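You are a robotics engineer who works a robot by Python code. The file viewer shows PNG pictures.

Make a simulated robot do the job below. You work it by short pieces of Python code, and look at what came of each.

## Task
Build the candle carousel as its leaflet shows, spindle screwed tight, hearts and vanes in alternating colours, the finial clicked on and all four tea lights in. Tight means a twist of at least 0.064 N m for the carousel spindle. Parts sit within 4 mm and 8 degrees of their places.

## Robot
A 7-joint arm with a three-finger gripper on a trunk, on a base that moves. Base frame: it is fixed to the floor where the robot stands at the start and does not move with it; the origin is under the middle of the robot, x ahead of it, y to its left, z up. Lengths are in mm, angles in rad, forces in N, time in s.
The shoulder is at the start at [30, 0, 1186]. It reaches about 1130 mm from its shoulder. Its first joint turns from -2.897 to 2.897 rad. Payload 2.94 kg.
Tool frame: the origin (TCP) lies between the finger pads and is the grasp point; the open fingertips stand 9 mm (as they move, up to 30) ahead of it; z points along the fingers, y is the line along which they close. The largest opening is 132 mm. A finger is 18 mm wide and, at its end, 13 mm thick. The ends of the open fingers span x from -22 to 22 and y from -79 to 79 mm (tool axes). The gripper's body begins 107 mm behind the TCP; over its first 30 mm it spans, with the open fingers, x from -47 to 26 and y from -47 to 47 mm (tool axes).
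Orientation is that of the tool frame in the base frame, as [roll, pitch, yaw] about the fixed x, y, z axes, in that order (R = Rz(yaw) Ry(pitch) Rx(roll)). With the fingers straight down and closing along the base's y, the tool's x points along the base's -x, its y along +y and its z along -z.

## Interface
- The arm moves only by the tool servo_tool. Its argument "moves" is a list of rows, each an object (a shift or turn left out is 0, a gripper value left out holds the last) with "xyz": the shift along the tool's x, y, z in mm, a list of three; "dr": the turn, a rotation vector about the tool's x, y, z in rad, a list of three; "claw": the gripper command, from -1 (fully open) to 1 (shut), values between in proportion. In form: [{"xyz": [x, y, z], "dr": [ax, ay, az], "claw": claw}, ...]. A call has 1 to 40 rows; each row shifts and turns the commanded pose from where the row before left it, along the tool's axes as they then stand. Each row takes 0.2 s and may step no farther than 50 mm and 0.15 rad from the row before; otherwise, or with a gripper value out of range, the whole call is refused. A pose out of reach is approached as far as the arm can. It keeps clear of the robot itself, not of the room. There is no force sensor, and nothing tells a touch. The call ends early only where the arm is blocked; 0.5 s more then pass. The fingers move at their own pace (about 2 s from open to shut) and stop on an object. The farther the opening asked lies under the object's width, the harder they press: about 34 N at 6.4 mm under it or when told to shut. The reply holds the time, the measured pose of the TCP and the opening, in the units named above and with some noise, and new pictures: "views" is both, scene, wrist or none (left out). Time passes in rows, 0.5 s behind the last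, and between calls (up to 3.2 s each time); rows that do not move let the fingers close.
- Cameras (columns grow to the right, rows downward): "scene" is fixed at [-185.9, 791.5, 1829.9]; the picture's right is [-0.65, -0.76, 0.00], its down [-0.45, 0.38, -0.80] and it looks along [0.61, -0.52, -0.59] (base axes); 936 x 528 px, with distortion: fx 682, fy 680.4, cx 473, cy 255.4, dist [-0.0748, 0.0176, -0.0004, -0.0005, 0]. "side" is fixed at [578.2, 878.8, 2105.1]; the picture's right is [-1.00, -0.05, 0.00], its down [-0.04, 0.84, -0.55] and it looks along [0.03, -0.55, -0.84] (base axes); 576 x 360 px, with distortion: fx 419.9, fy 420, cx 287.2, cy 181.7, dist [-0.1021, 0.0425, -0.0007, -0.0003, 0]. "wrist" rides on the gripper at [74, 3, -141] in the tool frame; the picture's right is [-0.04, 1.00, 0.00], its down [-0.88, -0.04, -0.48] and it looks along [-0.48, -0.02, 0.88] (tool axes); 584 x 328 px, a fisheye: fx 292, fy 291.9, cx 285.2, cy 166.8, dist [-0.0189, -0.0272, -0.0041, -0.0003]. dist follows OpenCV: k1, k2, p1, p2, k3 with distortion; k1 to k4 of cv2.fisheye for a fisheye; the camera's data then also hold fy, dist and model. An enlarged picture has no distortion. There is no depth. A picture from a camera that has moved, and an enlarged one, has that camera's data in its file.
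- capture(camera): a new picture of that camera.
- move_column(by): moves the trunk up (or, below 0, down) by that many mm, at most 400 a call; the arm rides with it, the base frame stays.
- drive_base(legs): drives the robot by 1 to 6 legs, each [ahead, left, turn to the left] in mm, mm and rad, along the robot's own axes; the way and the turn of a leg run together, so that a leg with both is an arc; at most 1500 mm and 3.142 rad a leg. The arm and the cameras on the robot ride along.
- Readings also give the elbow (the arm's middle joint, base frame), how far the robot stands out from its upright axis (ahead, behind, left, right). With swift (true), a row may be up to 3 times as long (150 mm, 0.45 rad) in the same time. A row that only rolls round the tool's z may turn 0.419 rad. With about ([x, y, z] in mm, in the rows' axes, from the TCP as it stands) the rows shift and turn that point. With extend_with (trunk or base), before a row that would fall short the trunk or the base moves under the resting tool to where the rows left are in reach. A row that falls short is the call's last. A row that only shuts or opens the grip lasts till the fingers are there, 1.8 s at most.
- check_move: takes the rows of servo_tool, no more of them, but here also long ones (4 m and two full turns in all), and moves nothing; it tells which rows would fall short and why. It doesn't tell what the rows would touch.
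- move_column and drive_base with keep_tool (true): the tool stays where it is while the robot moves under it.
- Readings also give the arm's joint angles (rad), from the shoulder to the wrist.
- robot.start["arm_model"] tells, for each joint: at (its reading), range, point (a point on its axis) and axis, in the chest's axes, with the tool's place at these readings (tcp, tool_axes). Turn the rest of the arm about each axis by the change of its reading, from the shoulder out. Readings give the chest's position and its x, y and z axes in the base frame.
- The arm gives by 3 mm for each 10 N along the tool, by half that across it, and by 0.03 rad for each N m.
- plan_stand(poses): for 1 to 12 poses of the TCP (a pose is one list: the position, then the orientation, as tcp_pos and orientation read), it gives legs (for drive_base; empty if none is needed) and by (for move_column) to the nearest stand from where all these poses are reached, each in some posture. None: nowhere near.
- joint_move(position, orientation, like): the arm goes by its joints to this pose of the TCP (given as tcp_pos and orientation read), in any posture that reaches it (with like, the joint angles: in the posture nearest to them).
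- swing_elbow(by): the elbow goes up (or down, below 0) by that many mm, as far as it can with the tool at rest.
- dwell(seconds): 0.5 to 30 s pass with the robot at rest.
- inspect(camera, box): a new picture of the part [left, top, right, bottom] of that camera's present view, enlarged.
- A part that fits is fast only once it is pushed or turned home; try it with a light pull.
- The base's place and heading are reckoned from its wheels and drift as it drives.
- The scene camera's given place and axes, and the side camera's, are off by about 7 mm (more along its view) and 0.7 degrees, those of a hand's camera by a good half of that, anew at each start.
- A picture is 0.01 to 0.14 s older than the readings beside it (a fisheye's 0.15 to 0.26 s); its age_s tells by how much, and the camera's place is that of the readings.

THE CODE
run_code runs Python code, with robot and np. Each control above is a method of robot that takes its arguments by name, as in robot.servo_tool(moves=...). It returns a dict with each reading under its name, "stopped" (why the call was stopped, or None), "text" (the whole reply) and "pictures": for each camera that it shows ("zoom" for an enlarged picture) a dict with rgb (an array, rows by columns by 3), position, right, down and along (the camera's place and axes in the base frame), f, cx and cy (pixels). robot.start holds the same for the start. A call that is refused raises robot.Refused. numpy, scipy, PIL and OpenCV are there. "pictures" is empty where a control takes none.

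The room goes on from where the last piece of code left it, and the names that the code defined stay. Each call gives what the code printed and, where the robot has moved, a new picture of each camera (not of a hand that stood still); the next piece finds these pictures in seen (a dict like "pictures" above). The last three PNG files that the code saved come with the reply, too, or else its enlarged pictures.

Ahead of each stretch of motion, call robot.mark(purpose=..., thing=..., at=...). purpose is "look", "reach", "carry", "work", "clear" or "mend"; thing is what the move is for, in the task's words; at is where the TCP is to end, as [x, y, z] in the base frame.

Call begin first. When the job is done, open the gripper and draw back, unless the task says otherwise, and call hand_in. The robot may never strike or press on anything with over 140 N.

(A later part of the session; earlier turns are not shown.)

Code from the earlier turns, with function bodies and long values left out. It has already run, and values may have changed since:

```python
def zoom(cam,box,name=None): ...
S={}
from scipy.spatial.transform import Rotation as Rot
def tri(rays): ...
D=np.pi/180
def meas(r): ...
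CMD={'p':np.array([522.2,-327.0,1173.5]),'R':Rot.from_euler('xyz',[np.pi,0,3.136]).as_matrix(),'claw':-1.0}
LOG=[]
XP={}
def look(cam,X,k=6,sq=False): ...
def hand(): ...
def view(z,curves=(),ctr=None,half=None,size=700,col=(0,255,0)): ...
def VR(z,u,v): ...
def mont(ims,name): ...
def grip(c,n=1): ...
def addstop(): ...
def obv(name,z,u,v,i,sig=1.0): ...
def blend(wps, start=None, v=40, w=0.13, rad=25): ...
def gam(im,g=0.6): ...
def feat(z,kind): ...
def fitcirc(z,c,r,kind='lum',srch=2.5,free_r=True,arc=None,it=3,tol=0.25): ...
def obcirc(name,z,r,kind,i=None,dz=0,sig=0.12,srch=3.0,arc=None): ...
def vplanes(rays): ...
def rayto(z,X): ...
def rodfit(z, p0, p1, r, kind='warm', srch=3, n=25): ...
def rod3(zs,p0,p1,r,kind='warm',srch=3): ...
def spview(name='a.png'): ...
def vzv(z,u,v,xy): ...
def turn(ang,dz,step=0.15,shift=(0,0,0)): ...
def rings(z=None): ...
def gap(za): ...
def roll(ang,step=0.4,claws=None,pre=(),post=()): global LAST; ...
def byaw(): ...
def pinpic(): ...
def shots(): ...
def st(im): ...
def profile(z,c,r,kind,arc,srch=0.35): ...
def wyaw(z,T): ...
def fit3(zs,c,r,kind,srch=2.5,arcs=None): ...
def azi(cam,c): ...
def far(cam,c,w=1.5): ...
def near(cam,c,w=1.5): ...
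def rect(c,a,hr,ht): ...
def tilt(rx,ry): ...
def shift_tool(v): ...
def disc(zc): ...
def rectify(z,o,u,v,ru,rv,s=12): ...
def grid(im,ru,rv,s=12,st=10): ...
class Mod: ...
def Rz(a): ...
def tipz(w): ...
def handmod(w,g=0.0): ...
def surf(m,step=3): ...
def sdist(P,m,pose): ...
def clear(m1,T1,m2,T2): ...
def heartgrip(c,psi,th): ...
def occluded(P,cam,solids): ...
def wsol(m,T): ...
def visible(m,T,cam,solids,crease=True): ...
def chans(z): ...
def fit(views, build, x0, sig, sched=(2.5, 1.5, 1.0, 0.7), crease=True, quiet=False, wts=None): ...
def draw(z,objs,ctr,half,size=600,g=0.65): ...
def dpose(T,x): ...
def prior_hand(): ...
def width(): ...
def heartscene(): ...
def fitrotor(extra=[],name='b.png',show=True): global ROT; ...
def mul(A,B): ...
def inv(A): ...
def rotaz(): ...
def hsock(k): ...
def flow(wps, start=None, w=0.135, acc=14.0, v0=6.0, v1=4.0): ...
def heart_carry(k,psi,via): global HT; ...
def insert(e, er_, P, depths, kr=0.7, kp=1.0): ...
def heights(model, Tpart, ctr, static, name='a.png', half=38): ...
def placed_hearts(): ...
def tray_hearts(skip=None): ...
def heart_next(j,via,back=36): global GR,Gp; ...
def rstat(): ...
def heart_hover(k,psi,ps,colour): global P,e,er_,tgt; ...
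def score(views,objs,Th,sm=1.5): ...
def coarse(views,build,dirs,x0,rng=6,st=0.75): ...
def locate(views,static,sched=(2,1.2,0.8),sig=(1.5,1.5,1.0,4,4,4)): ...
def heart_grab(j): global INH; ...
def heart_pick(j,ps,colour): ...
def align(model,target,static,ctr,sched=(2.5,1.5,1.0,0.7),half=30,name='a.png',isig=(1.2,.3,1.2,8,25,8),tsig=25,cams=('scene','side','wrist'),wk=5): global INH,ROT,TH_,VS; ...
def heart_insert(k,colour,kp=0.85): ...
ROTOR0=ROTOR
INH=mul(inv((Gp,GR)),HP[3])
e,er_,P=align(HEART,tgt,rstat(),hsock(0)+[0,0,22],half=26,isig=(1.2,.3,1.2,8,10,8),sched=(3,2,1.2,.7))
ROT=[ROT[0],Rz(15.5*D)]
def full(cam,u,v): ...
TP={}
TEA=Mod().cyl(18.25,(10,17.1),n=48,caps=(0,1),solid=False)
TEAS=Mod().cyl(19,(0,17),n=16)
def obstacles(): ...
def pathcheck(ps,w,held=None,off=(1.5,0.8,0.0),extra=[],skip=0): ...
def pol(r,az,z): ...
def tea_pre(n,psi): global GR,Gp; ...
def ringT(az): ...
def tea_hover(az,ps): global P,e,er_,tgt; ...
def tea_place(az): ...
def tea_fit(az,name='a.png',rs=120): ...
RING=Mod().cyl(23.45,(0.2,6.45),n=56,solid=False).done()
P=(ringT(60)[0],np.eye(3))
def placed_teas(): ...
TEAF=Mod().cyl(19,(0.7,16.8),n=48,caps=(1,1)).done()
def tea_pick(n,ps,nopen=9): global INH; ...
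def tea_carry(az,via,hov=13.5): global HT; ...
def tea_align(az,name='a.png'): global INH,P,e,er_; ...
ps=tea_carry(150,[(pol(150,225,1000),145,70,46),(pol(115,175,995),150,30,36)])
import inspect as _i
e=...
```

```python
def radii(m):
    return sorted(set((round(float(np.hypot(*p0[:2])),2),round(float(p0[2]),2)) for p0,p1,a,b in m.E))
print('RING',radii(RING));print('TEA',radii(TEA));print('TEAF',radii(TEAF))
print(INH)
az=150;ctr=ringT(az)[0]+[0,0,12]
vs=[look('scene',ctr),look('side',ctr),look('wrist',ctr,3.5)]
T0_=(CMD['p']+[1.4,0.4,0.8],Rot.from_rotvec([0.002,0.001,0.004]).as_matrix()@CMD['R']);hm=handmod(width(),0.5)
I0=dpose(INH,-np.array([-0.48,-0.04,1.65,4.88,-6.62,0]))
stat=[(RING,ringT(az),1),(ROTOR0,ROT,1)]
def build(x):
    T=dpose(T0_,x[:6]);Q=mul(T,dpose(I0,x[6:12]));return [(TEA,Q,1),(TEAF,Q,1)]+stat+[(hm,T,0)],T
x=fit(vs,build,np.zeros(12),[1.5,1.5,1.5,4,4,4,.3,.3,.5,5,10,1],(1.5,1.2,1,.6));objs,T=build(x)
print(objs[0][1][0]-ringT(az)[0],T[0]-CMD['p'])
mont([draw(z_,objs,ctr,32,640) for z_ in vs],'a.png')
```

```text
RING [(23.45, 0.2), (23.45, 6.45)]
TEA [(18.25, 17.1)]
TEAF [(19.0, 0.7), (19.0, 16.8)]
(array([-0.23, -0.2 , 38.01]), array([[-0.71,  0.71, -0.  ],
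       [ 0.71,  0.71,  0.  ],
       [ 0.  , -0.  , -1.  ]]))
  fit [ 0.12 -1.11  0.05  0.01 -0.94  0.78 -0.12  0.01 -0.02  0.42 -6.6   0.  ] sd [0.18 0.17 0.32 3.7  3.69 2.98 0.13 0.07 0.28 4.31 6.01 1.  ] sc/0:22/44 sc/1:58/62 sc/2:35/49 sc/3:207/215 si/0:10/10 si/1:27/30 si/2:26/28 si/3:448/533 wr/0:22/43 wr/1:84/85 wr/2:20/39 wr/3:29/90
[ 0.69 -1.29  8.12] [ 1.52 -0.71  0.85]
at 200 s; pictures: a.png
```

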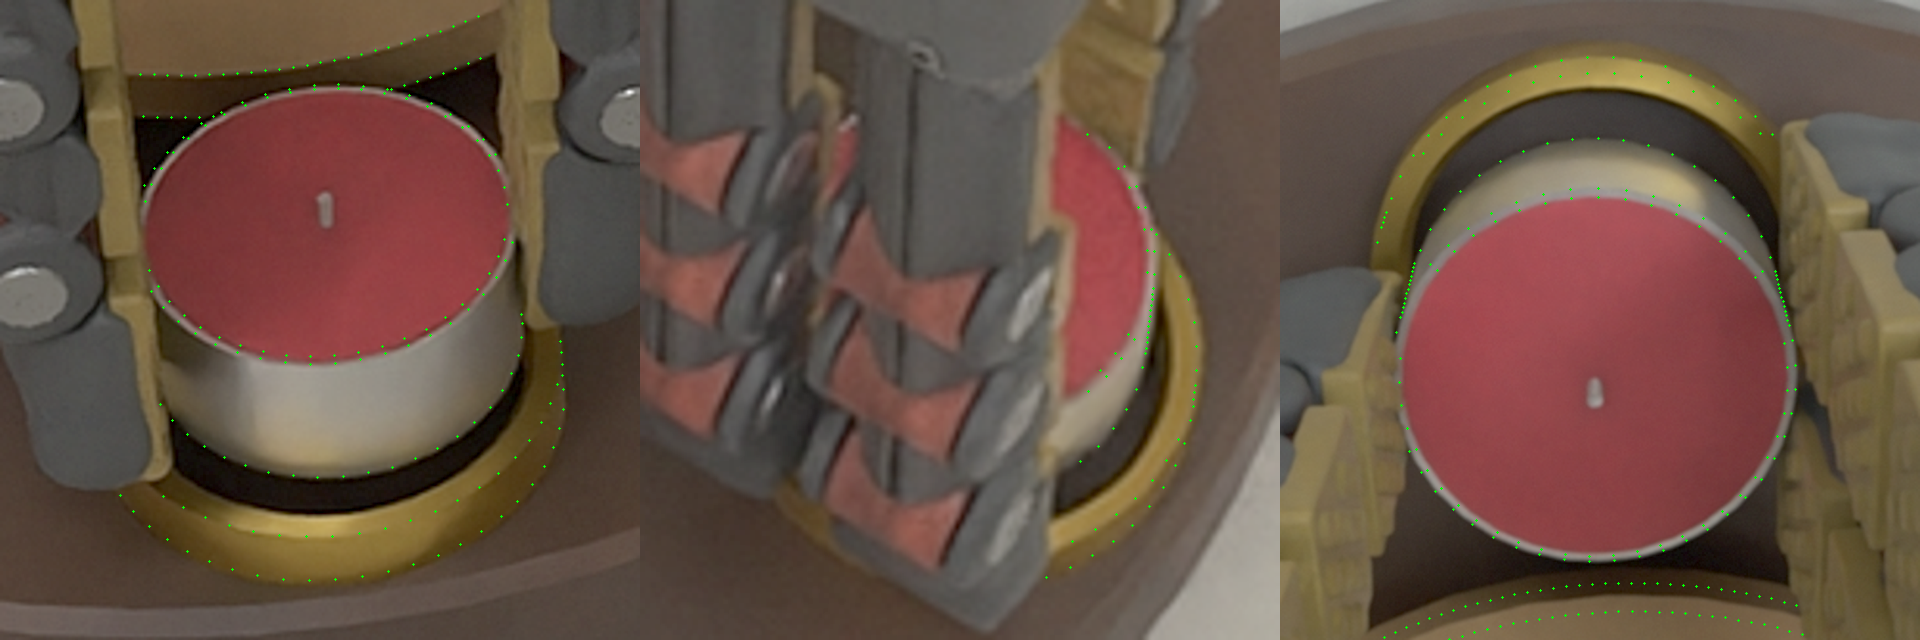

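```python
def circ_mod(r,z,n=48,nA=(0,1),nB=(0,1)):
    m=Mod();a=np.arange(n+1)*2*np.pi/n
    for k in range(n):
        am=(a[k]+a[k+1])/2;u=np.array([np.cos(am),np.sin(am),0])
        m.E.append((np.array([r*np.cos(a[k]),r*np.sin(a[k]),z]),np.array([r*np.cos(a[k+1]),r*np.sin(a[k+1]),z]),u*nA[0]+np.array([0,0,nA[1]]),u*nB[0]+np.array([0,0,nB[1]])))
    return m.done()
RIN=circ_mod(19.5,5.45,nA=(-0.707,0.707),nB=(-1,0))
stat=[(RING,ringT(az),1),(RIN,ringT(az),1),(ROTOR0,ROT,1)]
Q0=objs[0][1]
def b1(x):
    T=dpose(T0_,x[:6]);return stat+[(TEAS,mul(T,I0),0),(hm,T,0)],T
x1=fit(vs[2:],b1,np.array([1,-1.5,0,0,0,0.]),[1.5,1.5,1.5,4,4,4],(1.5,1.2,1,.6));T1=b1(x1)[1]
vs[2]['T']=T1
def b2(x):
    Q=dpose(Q0,x[:6]);return [(TEA,Q,1),(TEAF,Q,1)]+stat+[(hm,T1,0)],T1
for sel in ([0,1],[0,2],[1,2],[0,1,2]):
    x=fit([vs[i] for i in sel],b2,np.zeros(6),[3,3,3,15,15,1],(2,1.5,1,.6));print(sel,b2(x)[0][0][1][0]-ringT(az)[0])
objs=b2(x)[0]
mont([draw(z_,objs,ctr,32,640) for z_ in vs],'a.png');print(T1[0]-CMD['p'])
```

```text
  fit [ 1.48 -1.73  1.02  0.05 -0.62 -2.8 ] sd [0.17 0.17 0.31 3.67 3.77 2.38] wr/0:33/40 wr/1:17/20 wr/2:95/97
  fit [-0.09 -0.2  -0.   -5.63 -3.33  0.  ] sd [0.18 0.2  0.23 9.84 8.99 1.  ] sc/0:23/46 sc/1:55/61 sc/2:36/52 sc/3:12/20 sc/4:208/216 si/0:11/13 si/1:28/32 si/2:27/30 si/3:4/8 si/4:445/530
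[0, 1] [ 0.61 -1.49  8.11]
  fit [ 2.05 -1.29 -2.24 -7.04 -0.17 -0.  ] sd [0.14 0.14 0.22 7.95 7.19 1.  ] sc/0:26/44 sc/1:43/62 sc/2:36/52 sc/3:12/20 sc/4:207/215 wr/0:26/43 wr/1:60/81 wr/2:34/40 wr/3:17/20 wr/4:95/97
[0, 2] [ 2.74 -2.58  5.88]
  fit [ 1.38 -0.62  1.04 -2.7  -4.01 -0.  ] sd [0.14 0.13 0.34 8.76 8.81 1.  ] si/0:3/10 si/1:20/30 si/2:28/31 si/3:4/9 si/4:445/530 wr/0:21/43 wr/1:83/85 wr/2:34/40 wr/3:16/19 wr/4:95/97
[1, 2] [ 2.07 -1.91  9.16]
  fit [ 1.93 -1.17 -2.06 -5.62  0.03 -0.  ] sd [0.13 0.13 0.21 7.85 7.33 1.  ] sc/0:26/44 sc/1:40/63 sc/2:36/52 sc/3:12/20 sc/4:207/215 si/0:4/9 si/1:7/27 si/2:29/32 si/3:5/10 si/4:445/530 wr/0:24/43 wr/1:66/84 wr/2:34/40 wr/3:17/20 wr/4:95/97
[0, 1, 2] [ 2.63 -2.46  6.05]
[ 2.88 -1.33  1.82]
at 200 s; pictures: a.png
```

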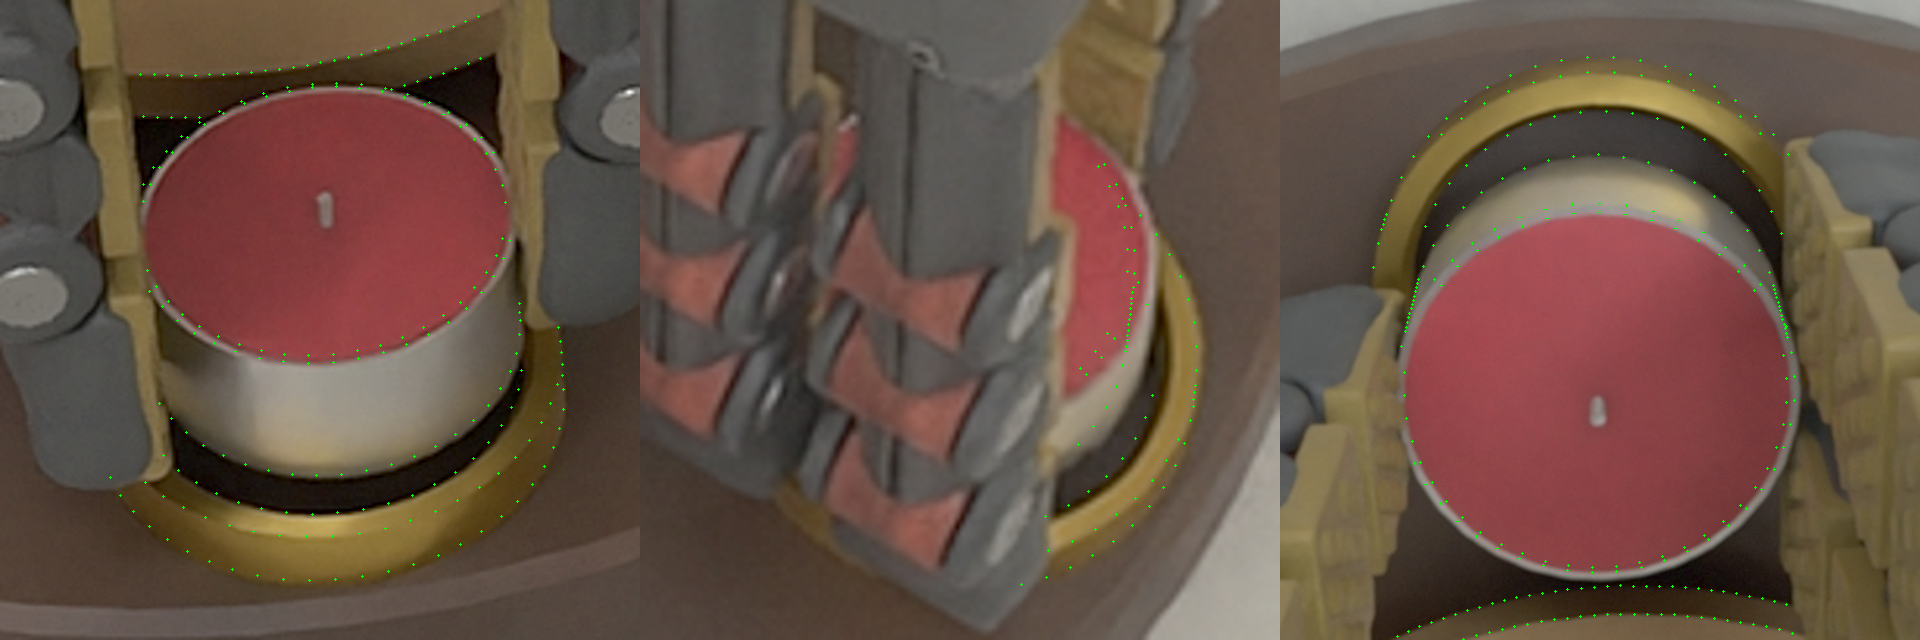

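```python
zw=look('wrist',ringT(az)[0]+[40,-25,10],1.25)
statw=[(RING,ringT(a),1) for a in (60,150,240,330)]+[(RIN,ringT(150),1),(ROTOR0,ROT,1)]+[(m,T,1) for _,m,T in placed_hearts()]
def b1(x):
    T=dpose(T1,x[:6]);return statw+[(TEAS,mul(T,I0),0),(hm,T,0)],T
x1=fit([zw,vs[2]],b1,np.zeros(6),[4,4,3,25,25,10],(3,2,1.5,1.2,1,.6));T2=b1(x1)[1]
print('hand off',T2[0]-CMD['p'],1000*Rot.from_matrix(T2[1]@CMD['R'].T).as_rotvec(),'light',mul(T2,I0)[0]-ringT(az)[0],mul(T2,I0)[1][:,2]*1000)
objs=b1(x1)[0]+[(TEA,mul(T2,I0),1),(TEAF,mul(T2,I0),1)]
objs=[o for o in objs if o[0] is not TEAS]
draw(zw,objs,ringT(az)[0]+[40,-25,10],110,1300).save('a.png')
mont([draw(z_,objs,ctr,32,640) for z_ in vs],'b.png')
print([ (l[4]['time_s'],np.array(l[4]['joint angles'])) for l in LOG[-2:]], np.array(LOG[-1][4]['joint angles'])-np.array(LOG[-2][4]['joint angles']))
```

```text
Traceback (most recent call last):
  File "code95", line 1, in <module>
    zw=look('wrist',ringT(az)[0]+[40,-25,10],1.25)
  File "code20", line 18, in look
    z=zoom(cam,box_for(cam,X,T,k,sq));z['cam']=cam;z['T']=T;return z
  File "code2", line 3, in zoom
    r=robot.inspect(camera=cam,box=[int(round(b)) for b in box]); z=r['pictures']['zoom']
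Refused: -139 is not a number from 0 to 328
at 200 s; pictures: none, as the robot has not moved
```

```python
def wbox(box):
    T=hand();z=zoom('wrist',box);z['cam']='wrist';z['T']=T;return z
zw=wbox([140,60,440,328])
statw=[(RING,ringT(a),1) for a in (60,150,240,330)]+[(RIN,ringT(150),1),(ROTOR0,ROT,1)]+[(m,T,1) for _,m,T in placed_hearts()]
def b1(x):
    T=dpose(T1,x[:6]);return statw+[(TEAS,mul(T,I0),0),(hm,T,0)],T
x1=fit([zw,vs[2]],b1,np.zeros(6),[4,4,3,25,25,10],(3,2,1.5,1.2,1,.6));T2=b1(x1)[1]
print('hand off',T2[0]-CMD['p'],1000*Rot.from_matrix(T2[1]@CMD['R'].T).as_rotvec(),'light',mul(T2,I0)[0]-ringT(az)[0],mul(T2,I0)[1][:,2]*1000)
objs=b1(x1)[0]+[(TEA,mul(T2,I0),1),(TEAF,mul(T2,I0),1)]
objs=[o for o in objs if o[0] is not TEAS]
draw(zw,objs,ringT(az)[0]+[40,-25,10],110,1300).save('a.png')
mont([draw(z_,objs,ctr,32,640) for z_ in vs],'b.png')
np.set_printoptions(precision=4);print(np.array(LOG[-1][4]['joint angles'])-np.array(LOG[-2][4]['joint angles']));np.set_printoptions(precision=2)
```

```text
fit [-0.26  0.14  0.28 -1.02 -4.62 -0.43] sd [0.09 0.09 0.21 1.95 1.59 1.01] wr/1:30/40 wr/2:2/2 wr/3:18/21 wr/4:10/21 wr/5:318/355 wr/6:58/86 wr/7:21/44 wr/8:23/29 wr/9:29/32 wr/1:37/40 wr/4:17/21 wr/5:95/98
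hand off [ 2.62 -1.19  2.1 ] [ 1.03 -4.24  0.77] light [ 1.84 -1.75  9.34] [ -7.43  -2.58 999.97]
[-0.009  0.004  0.012  0.006 -0.022 -0.032  0.023]
at 200 s; pictures: a.png, b.png
```

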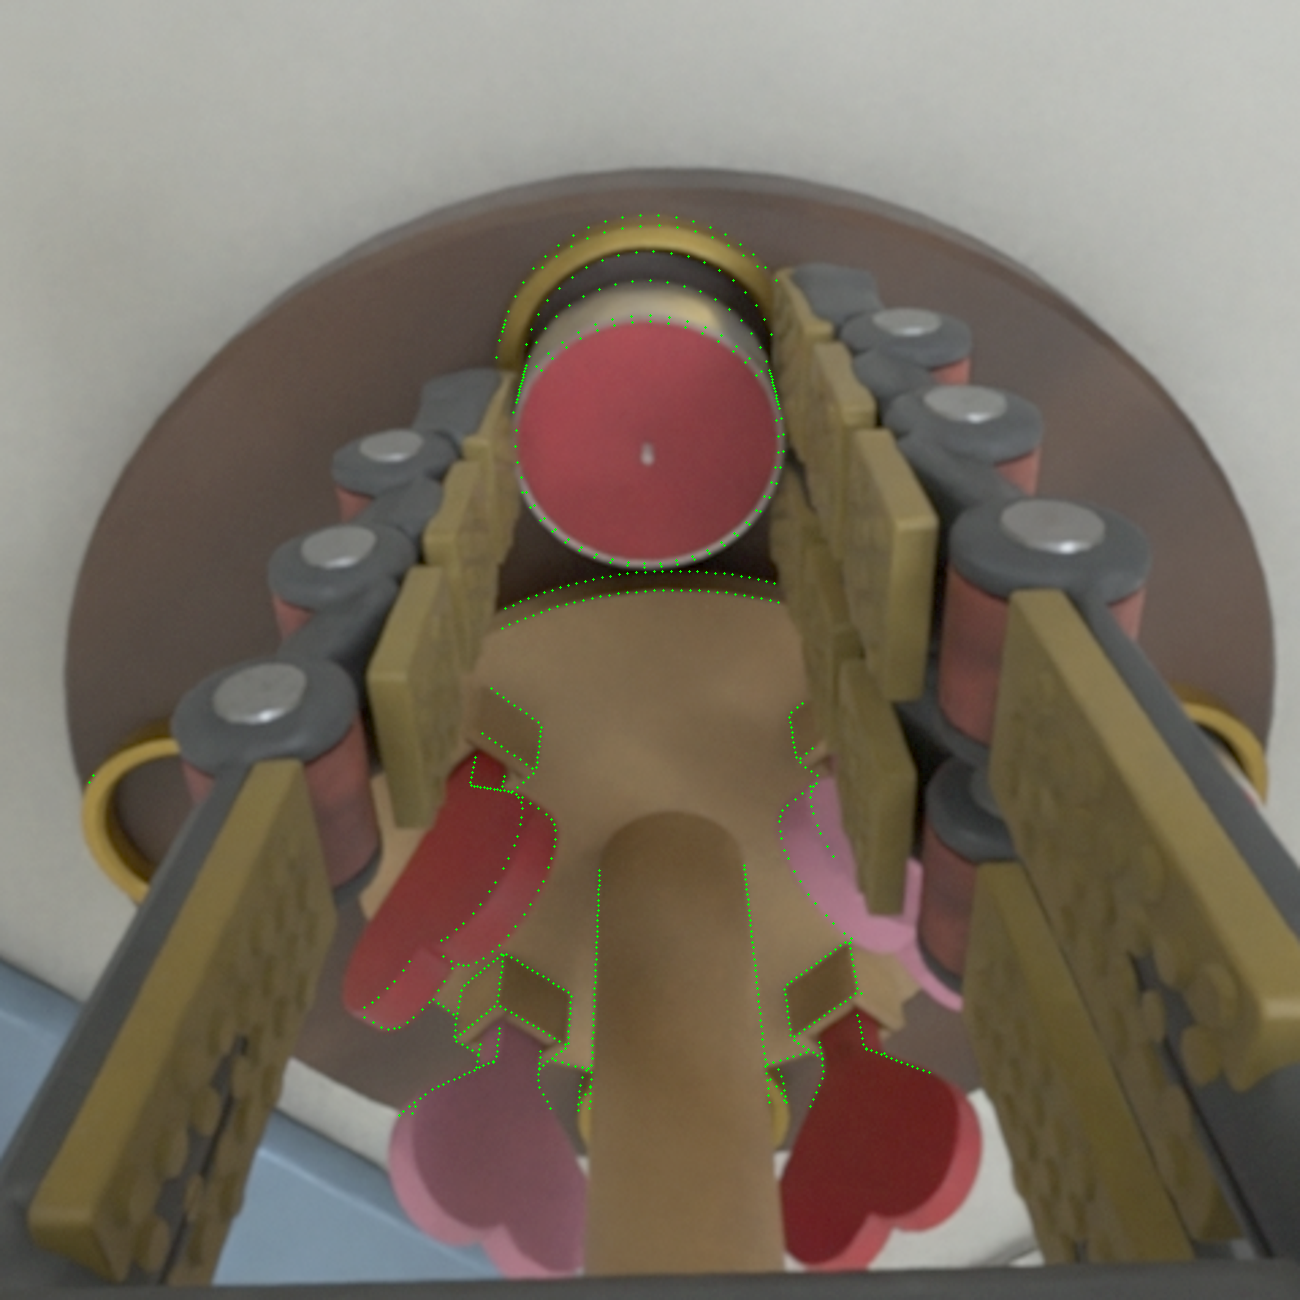

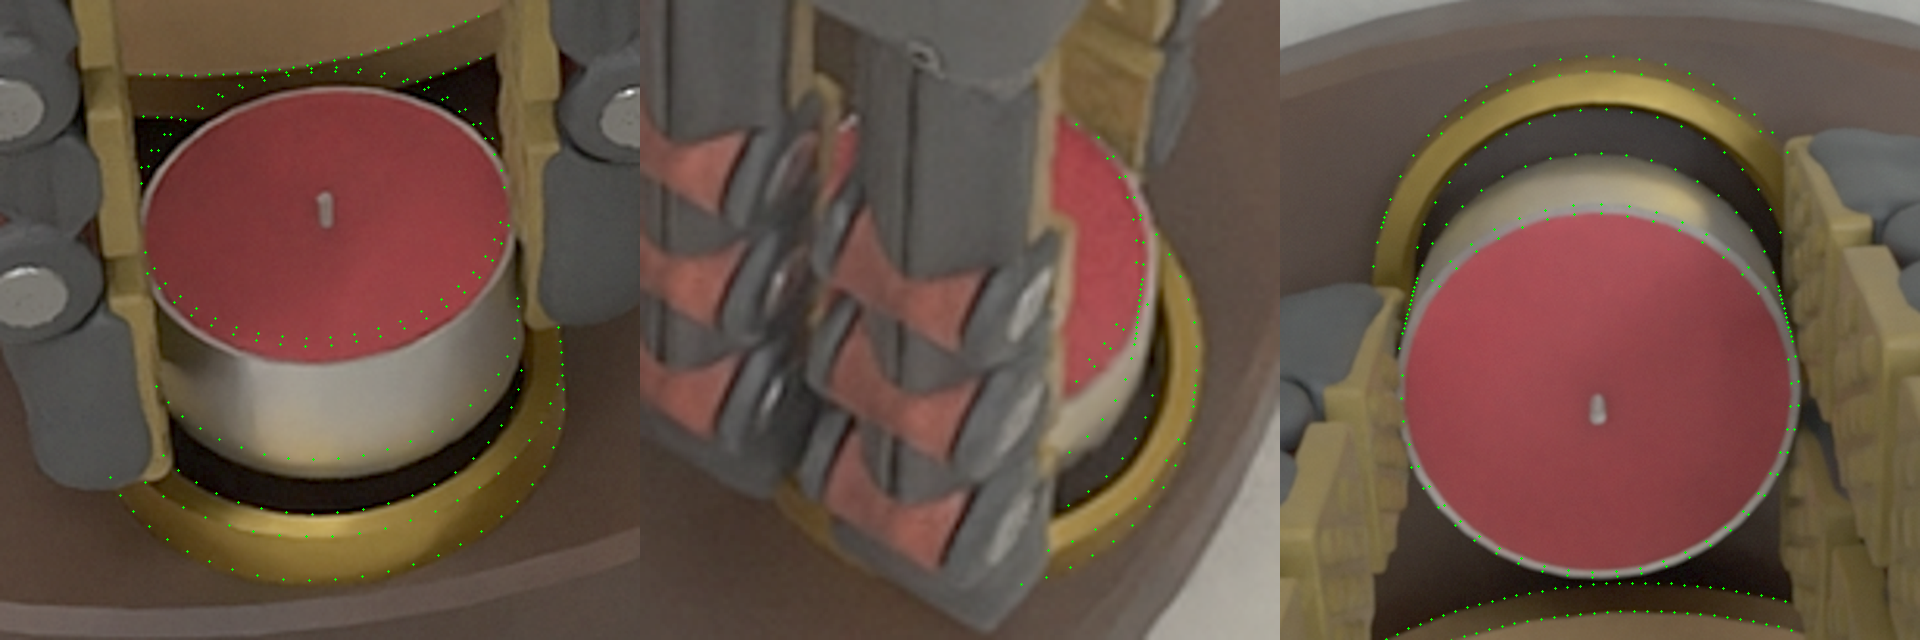

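```python
r=robot.capture(camera='wrist');print(r['text'][:900]);a0=r['pictures']['wrist']['rgb'].astype(float)
zb=look('wrist',ctr,3.5);sb=look('scene',ctr)
r=robot.dwell(seconds=0.5);LAST=r;print(r['time_s'],meas(r)[0]-CMD['p'])
za=look('wrist',ctr,3.5);sa=look('scene',ctr);za['T']=zb['T']
mont([gam(view(z_,[],ctr,32,480)) for z_ in (zb,za,sb,sa)],'a.png')
```

```text
taken
200.4 [1.87 1.43 0.2 ]
at 200 s; pictures: scene, wrist, side, a.png
```

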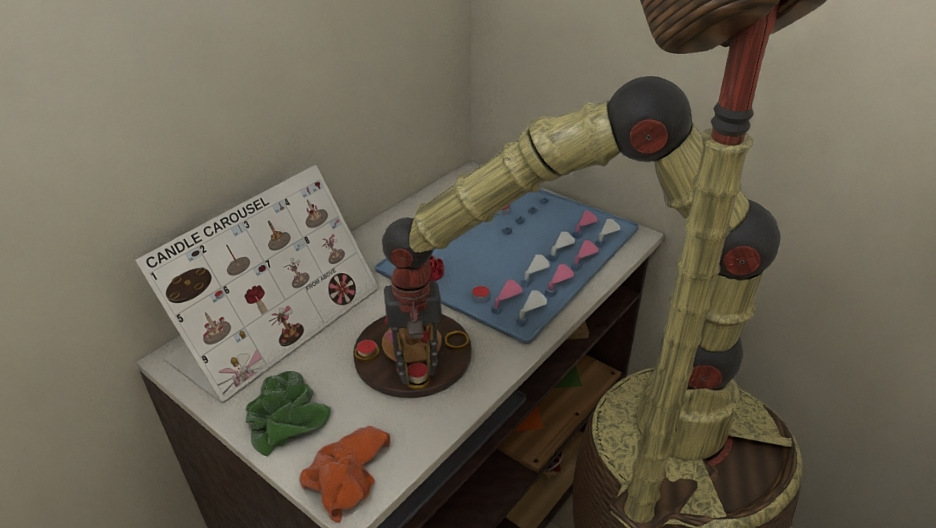

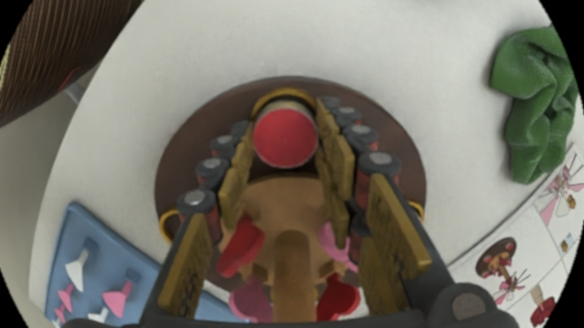

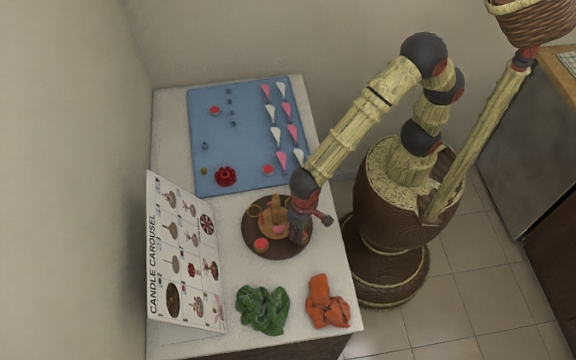

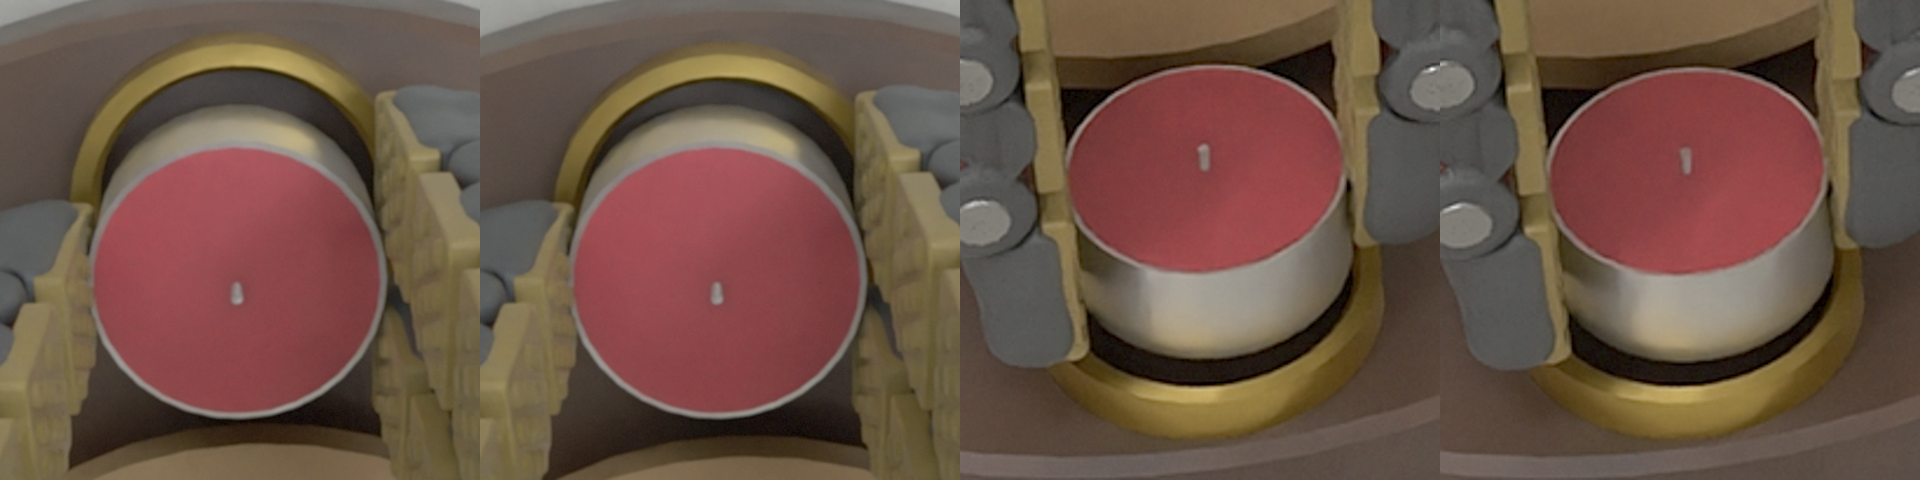

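```python
def settle():
    global LAST
    LAST=robot.dwell(seconds=0.5)
INH=I0
tea_align(150)
```

```text
coarse 2.55 (np.float64(0.0), np.float64(-1.5))
  fit [ -0.46  -1.44   0.37   0.73  -0.92   0.88  -0.22  -0.06   0.21   4.66 -12.77   0.  ] sd [0.16 0.16 0.27 3.31 3.32 2.09 0.15 0.09 0.27 7.54 7.72 1.  ] sc/0:25/44 sc/1:55/62 sc/2:36/48 sc/3:204/216 si/0:8/9 si/1:27/28 si/2:27/28 si/3:437/501 wr/0:25/43 wr/1:82/84 wr/2:33/39 wr/3:111/117
  off [ 1.5  -1.23  0.13] [ 1.29 -2.81  1.17] | light - place [ 0.84 -1.94  7.16] mrad [ -7.57 -14.73   0.  ]
at 200 s; pictures: a.png
```

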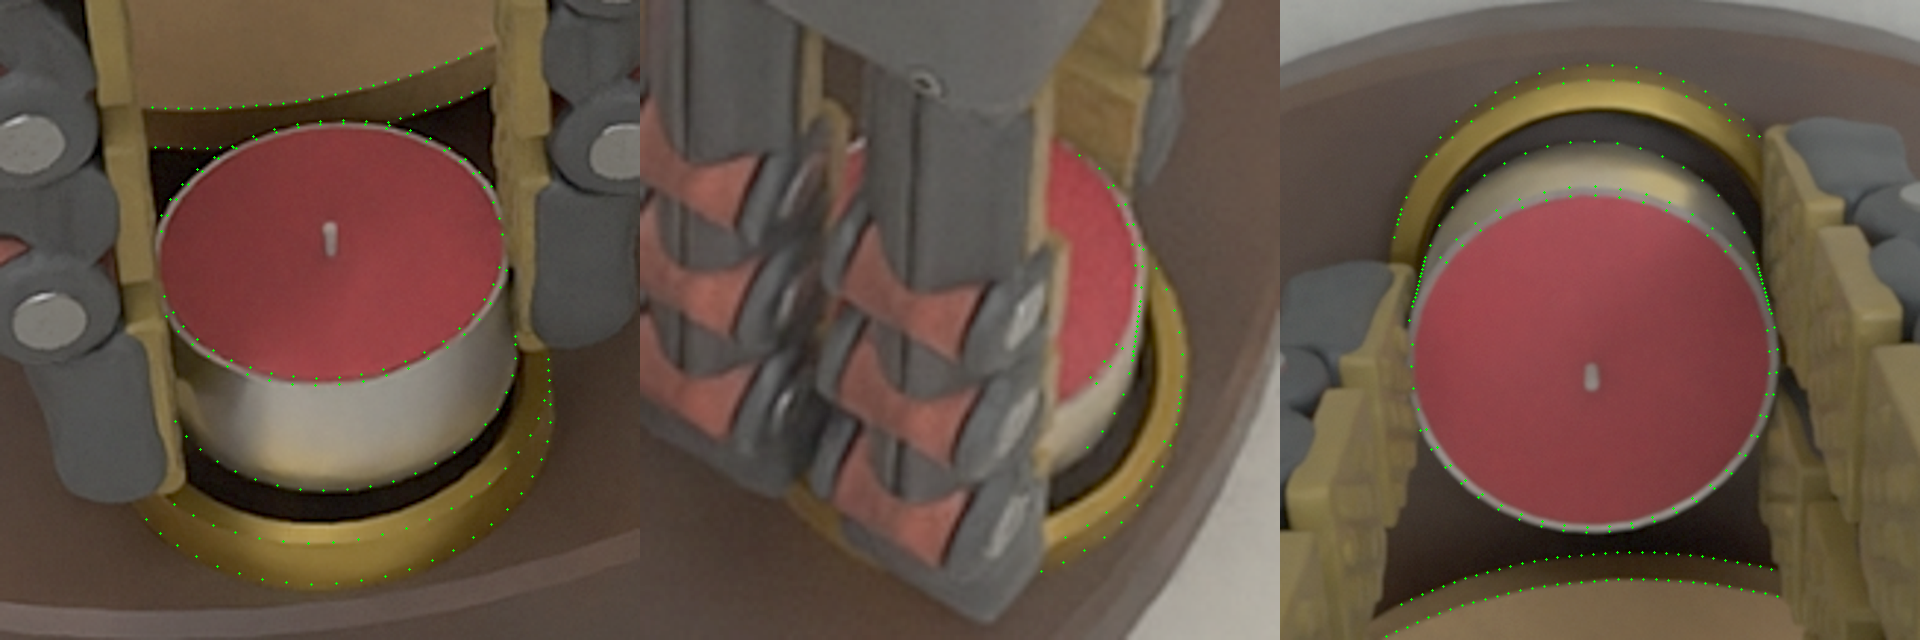

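```python
insert(e,er_,P,[0,0.2,2.2,4.6,6.6],kp=0.85,kr=0.0);settle()
tea_align(150)
```

```text
t 201.7 cmd [555.92 303.01 937.  ] err [2.18 1.69 0.8 ] rot err mrad [ 0.34 -1.3   1.  ] w 37.2 q [-0.69 -0.03  0.58  1.75 -0.02  0.83  1.22]  
  coarse 2.73 (np.float64(-0.75), np.float64(-0.75))
  fit [-0.45 -1.16 -0.31 -0.06  0.66 -0.68 -0.16 -0.    0.22  1.35 -7.01 -0.01] sd [0.15 0.14 0.27 3.37 3.46 2.14 0.17 0.1  0.27 7.77 8.18 1.  ] sc/0:32/44 sc/1:43/62 sc/2:27/40 sc/3:199/205 si/0:9/11 si/1:23/29 si/2:26/27 si/3:434/501 wr/0:26/42 wr/1:76/86 wr/2:38/42 wr/3:119/124
  off [ 1.93 -0.24 -0.22] [ 0.34 -0.93  0.41] | light - place [ 0.62  0.58 -0.  ] mrad [-13.21 -18.24   0.  ]
at 202 s; pictures: scene, wrist, side, a.png
```

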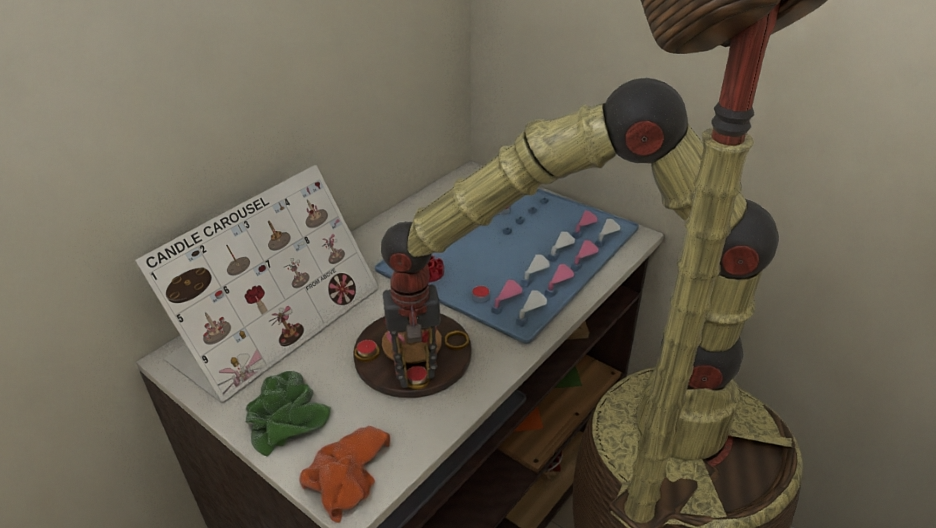

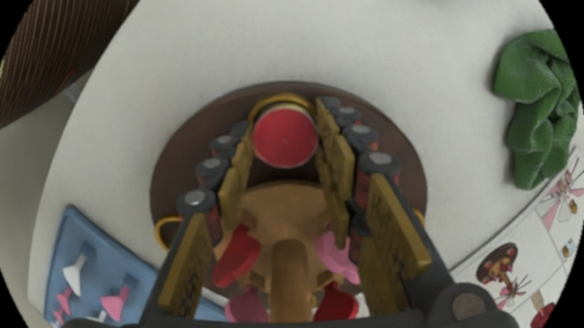

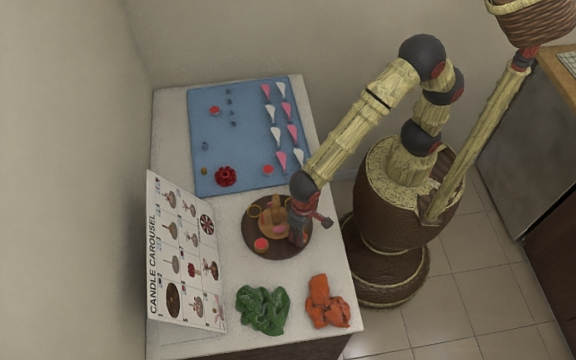

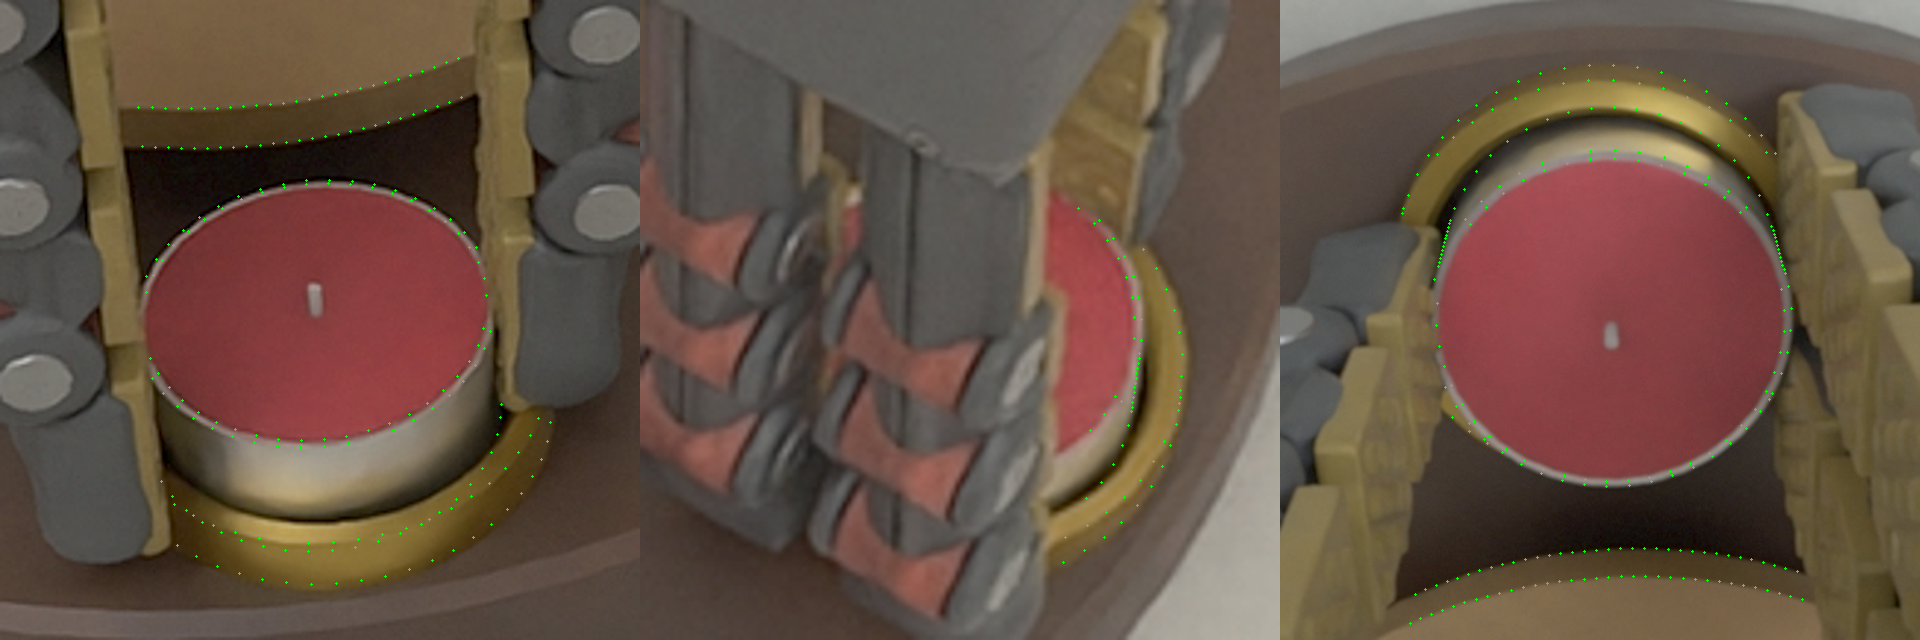

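```python
print({k:np.round(v,1) for k,v in XP.items()})
print(TP)
print(list(S.keys()))
c=np.array([590,10,912.])
z1=look('scene',c);z2=look('side',c)
mont([gam(view(z1,[],c,75,950)),gam(view(z2,[],c,75,950))],'a.png')
```

```text
{'@A': array([ -16.9,   45.7, -159.6]), '@B': array([  17.1,   45.7, -159.6]), '@C': array([ -16.9,   45.7, -119.6]), '@D': array([  17.1,   45.8, -119.6]), '@E': array([ -25.6,   19.4, -168.1]), 'B1c1': array([651.6, -10.9, 917.8]), 'B1c2': array([614.3, -19.1, 900.7]), 'B1t1': array([647.4, -24.5, 913.5]), 'B1t2': array([624.3, -28.9, 903.1]), 'B2c1': array([ 677.8, -122.6,  918. ]), 'B2c2': array([ 640.7, -130.5,  900.5]), 'B2t1': array([ 673.8, -135.6,  914.2]), 'B2t2': array([ 650.5, -140.6,  903.5]), 'B3c1': array([ 704.1, -234.3,  918.2]), 'B3c2': array([ 666.7, -241.9,  900.9]), 'B3t1': array([ 700. , -247.3,  914.4]), 'B3t2': array([ 676.4, -252.1,  903.9]), 'B4c1': array([ 730.8, -347.1,  917.4]), 'B4c2': array([ 693.4, -353.8,  900.9]), 'B4t1': array([ 727.2, -359.8,  913.6]), 'B4t2': array([ 703.2, -364.4,  903.7]), 'F1c1': array([591. , -25.5, 918.6]), 'F1c2': array([554. , -33. , 901.1]), 'F1t1': array([586.5, -38.2, 914.6]), 'F1t2': array([563.6, -43.2, 903.6]), 'F2c1': array([ 617.4, -136.8,  918.3]), 'F2c2': array([ 580.6, -144.8,  900.4]), 'F2t1': array([ 613.5, -149.6,  914.4]), 'F2t2': array([ 590.1, -154.8,  903.1]), 'F3c1': array([ 643.4, -248.8,  917.9]), 'F3c2': array([ 606.2, -256.1,  901.1]), 'F3t1': array([ 639.7, -262. ,  913.8]), 'F3t2': array([ 616.1, -266.4,  904. ]), 'F4c1': array([ 670.5, -360.9,  917.4]), 'F4c2': array([ 633.1, -368.4,  900.7]), 'F4t1': array([ 666.7, -373.9,  913.5]), 'F4t2': array([ 642.6, -378.3,  903.9]), 'boss': array([633.5, 258.3, 911.3]), 'finial': array([898.6,  59. , 914.4]), 'hub':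 array([820.1,  77.2, 908.5]), 'k1': array([827.5, -46.4, 901.7]), 'k2': array([774.2, -13.2, 902.3]), 'k3': array([741.8, -65.9, 903.5]), 'k4': array([795.2, -99.1, 902.5]), 'r1': array([709.4, 214.7, 906.5]), 'r2': array([589.6, 182.3, 906.5]), 'r3': array([557.3, 302.1, 906.4]), 'r4': array([677.2, 334.4, 906.2]), 'rot': array([ 784.4,  -55.6, 1045.4]), 'sp': array([ 910.9,  -48.6, 1072.8]), 'tA': array([743.6,  42.3, 905.6]), 'tB': array([675. ,  44.8, 905.6]), 'tC': array([ 899.8, -223.8,  905.7]), 'tD': array([ 771.9, -340. ,  905.6]), '@T1m': array([ -9.8, -34.1, -51.6]), '@T1p': array([  9.8, -34.2, -51.6]), '@G1m': array([-22.7,  33.8, -51.7]), '@G1p': array([ 22.7,  33.8, -51.8]), '@T2m': array([ -9.7, -33.4, -25.2]), '@T2p': array([  9.7, -33.4, -25.3]), '@G2m': array([-22.6,  33.1, -25.4]), '@G2p': array([ 22.6,  33.1, -25.4]), '@T3m': array([ -9.7, -32.8,   0.6]), '@T3p': array([  9.6, -32.8,   0.6]), '@G3m': array([-22.6,  32.5,   0.5]), '@G3p': array([22.6, 32.5,  0.5]), '@o1': array([ -8.3, -66.2,   9. ]), '@o2': array([  9.7, -66.3,   8.3]), 'cA': array([743.6,  42.7, 901.8]), 'cB': array([674.8,  45.3, 901.8]), 'cC': array([ 899.8, -223.5,  901.8]), 'cD': array([ 772. , -340.2,  901.7]), '@F': array([ -29.8,  -12.4, -168. ]), '@a': array([ -16.9,  -45.7, -159.5]), '@b': array([  17.1,  -45.7, -159.5]), '@c': array([ -16.9,  -45.7, -119.6]), '@d': array([  17.1,  -45.7, -119.6])}
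{'A': (array([743.58,  42.68, 884.6 ]), array([[1., 0., 0.],
       [0., 1., 0.],
       [0., 0., 1.]])), 'B': (array([674.78,  45.28, 884.6 ]), array([[1., 0., 0.],
       [0., 1., 0.],
       [0., 0., 1.]])), 'C': (array([ 899.85, -223.52,  884.6 ]), array([[1., 0., 0.],
       [0., 1., 0.],
       [0., 0., 1.]])), 'D': (array([ 771.98, -340.19,  884.6 ]), array([[1., 0., 0.],
       [0., 1., 0.],
       [0., 0., 1.]]))}
['s1', 's2', 's3', 's4', 's5', 's6', 'd1', 'd2', 'd3', 'd4', 'd5', 'd6']
at 202 s; pictures: a.png
```

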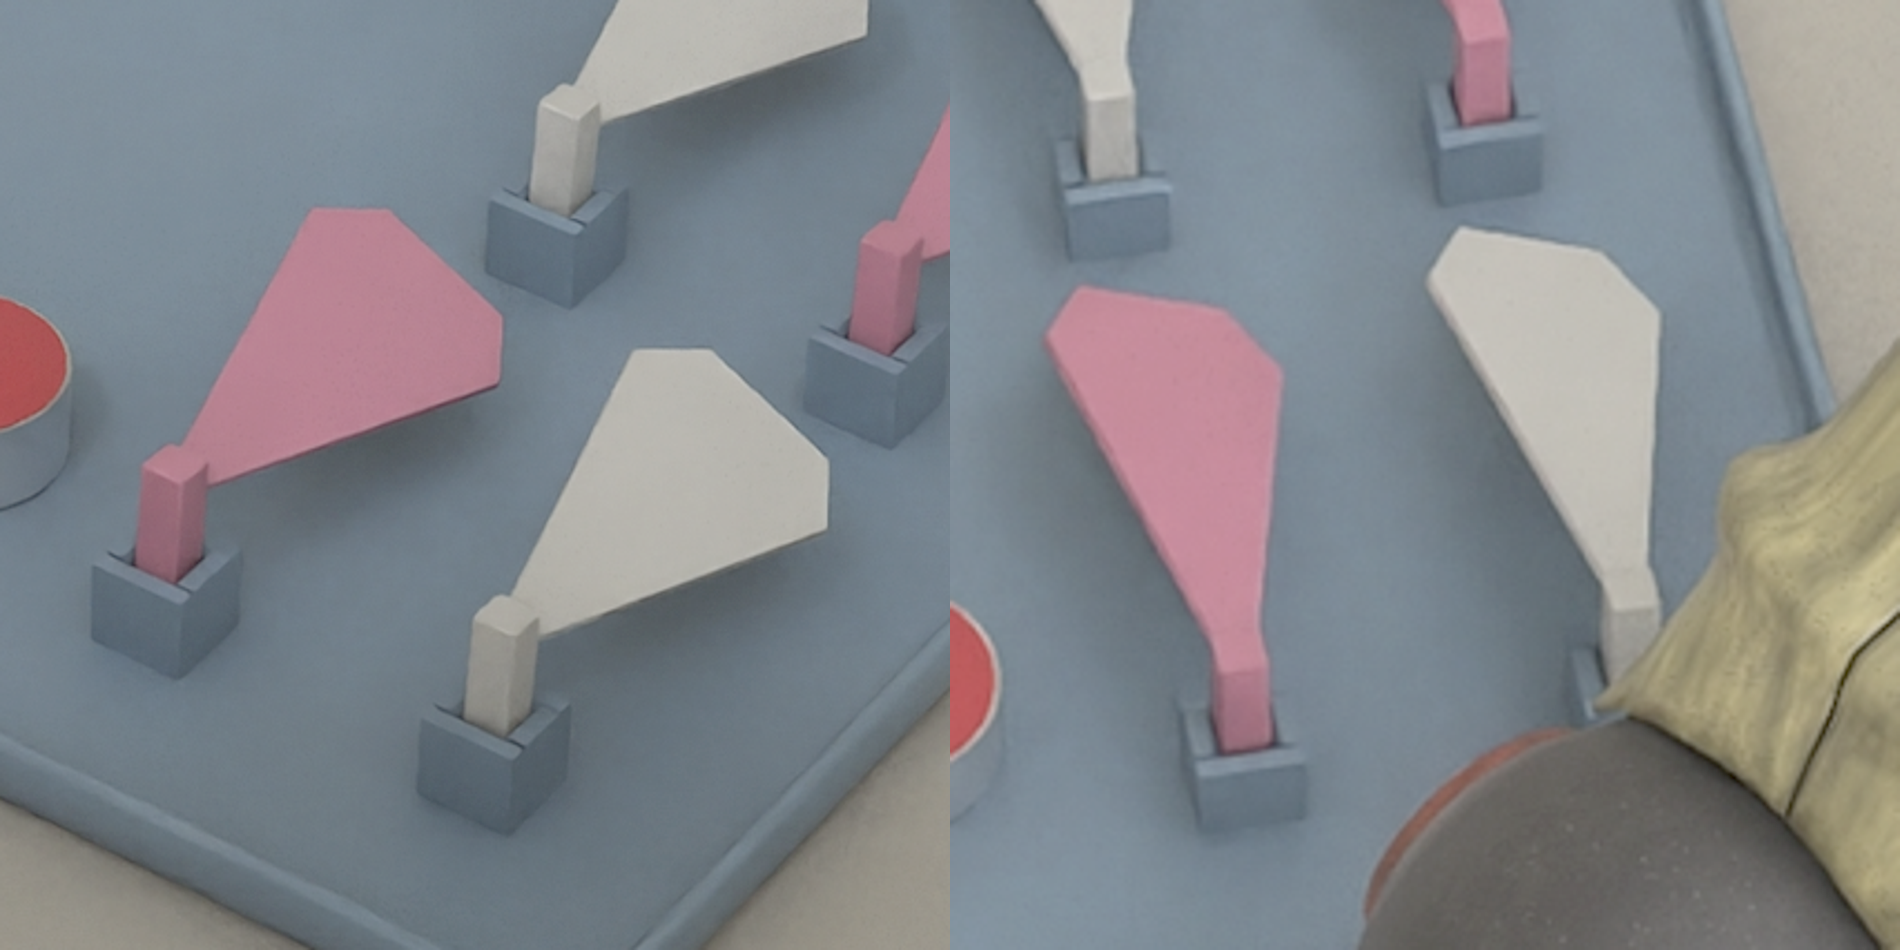

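```python
print(tri([VR(z1,175,465),VR(z2,288,645)]), tri([VR(z1,505,616),VR(z2,677,587)]))
print(tri([VR(z1,92,636),VR(z2,252,832)]),tri([VR(z1,178,678),VR(z2,356,822)]))
def vanemod(a=8.,Hs=34.,zb=30.,x0=3.5,w0=4.,x1=72.,w1=21.,x2=84.,w2=13.,t=2.,tw=25.,done=True,step=1.5):
    m=Mod();m.box((-a/2,a/2),(-a/2,a/2),(0,Hs))
    v=np.array([0,np.cos(tw*D),np.sin(tw*D)])
    m.prism([(x0,-w0),(x1,-w1),(x2,-w2),(x2,w2),(x1,w1),(x0,w0)],[0,0,zb],[1,0,0],v,-t/2,t/2)
    return m.done(step) if done else m
def holdmod(o=17.,h=14.,i=10.):
    m=Mod()
    m.box((-o/2,o/2),(-o/2,o/2),(0,h));return m.done(1.5)
```

```text
(array([618.66,  47.75, 917.74]), [0.5973358570407211, 0.5973358570406329]) (array([558.71,  33.78, 917.69]), [0.3266691773863533, 0.32666917738634094])
(array([623.71,  60.7 , 885.75]), [0.06270804561254201, 0.06270804561274729]) (array([607.46,  57.38, 885.43]), [0.362151709656072, 0.36215170965624777])
at 202 s; pictures: none, as the robot has not moved
```

```python
VN=['F1','F2','F3','F4','B1','B2','B3','B4']
Rv=Rz(283.3*D)@Rot.from_rotvec([0,0.08,0]).as_matrix()
VP={}
for n in VN:
    cc=(XP[n+'c1']+XP[n+'c2'])/2;d=cc-(XP['B1c1']+XP['B1c2'])/2;d[2]=0
    VP[n]=(np.array([618.66,47.75,917.74])+d-Rv@[0,0,33],Rv)
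shape=dict(a=8.,Hs=33.,zb=30.,x0=3.5,w0=4.,x1=64.,w1=21.,x2=76.,w2=13.,t=2.,tw=25.)
VANE=vanemod(**shape)
HOLD=holdmod();HV={n:(np.r_[VP[n][0][:2],884.6],Rz(283.3*D)) for n in VN}
objs=[(VANE,VP[n],1) for n in VN]+[(HOLD,HV[n],1) for n in VN]
mont([draw(z_,objs,c,75,950) for z_ in (z1,z2)],'a.png')
```

```text
at 202 s; pictures: a.png
```

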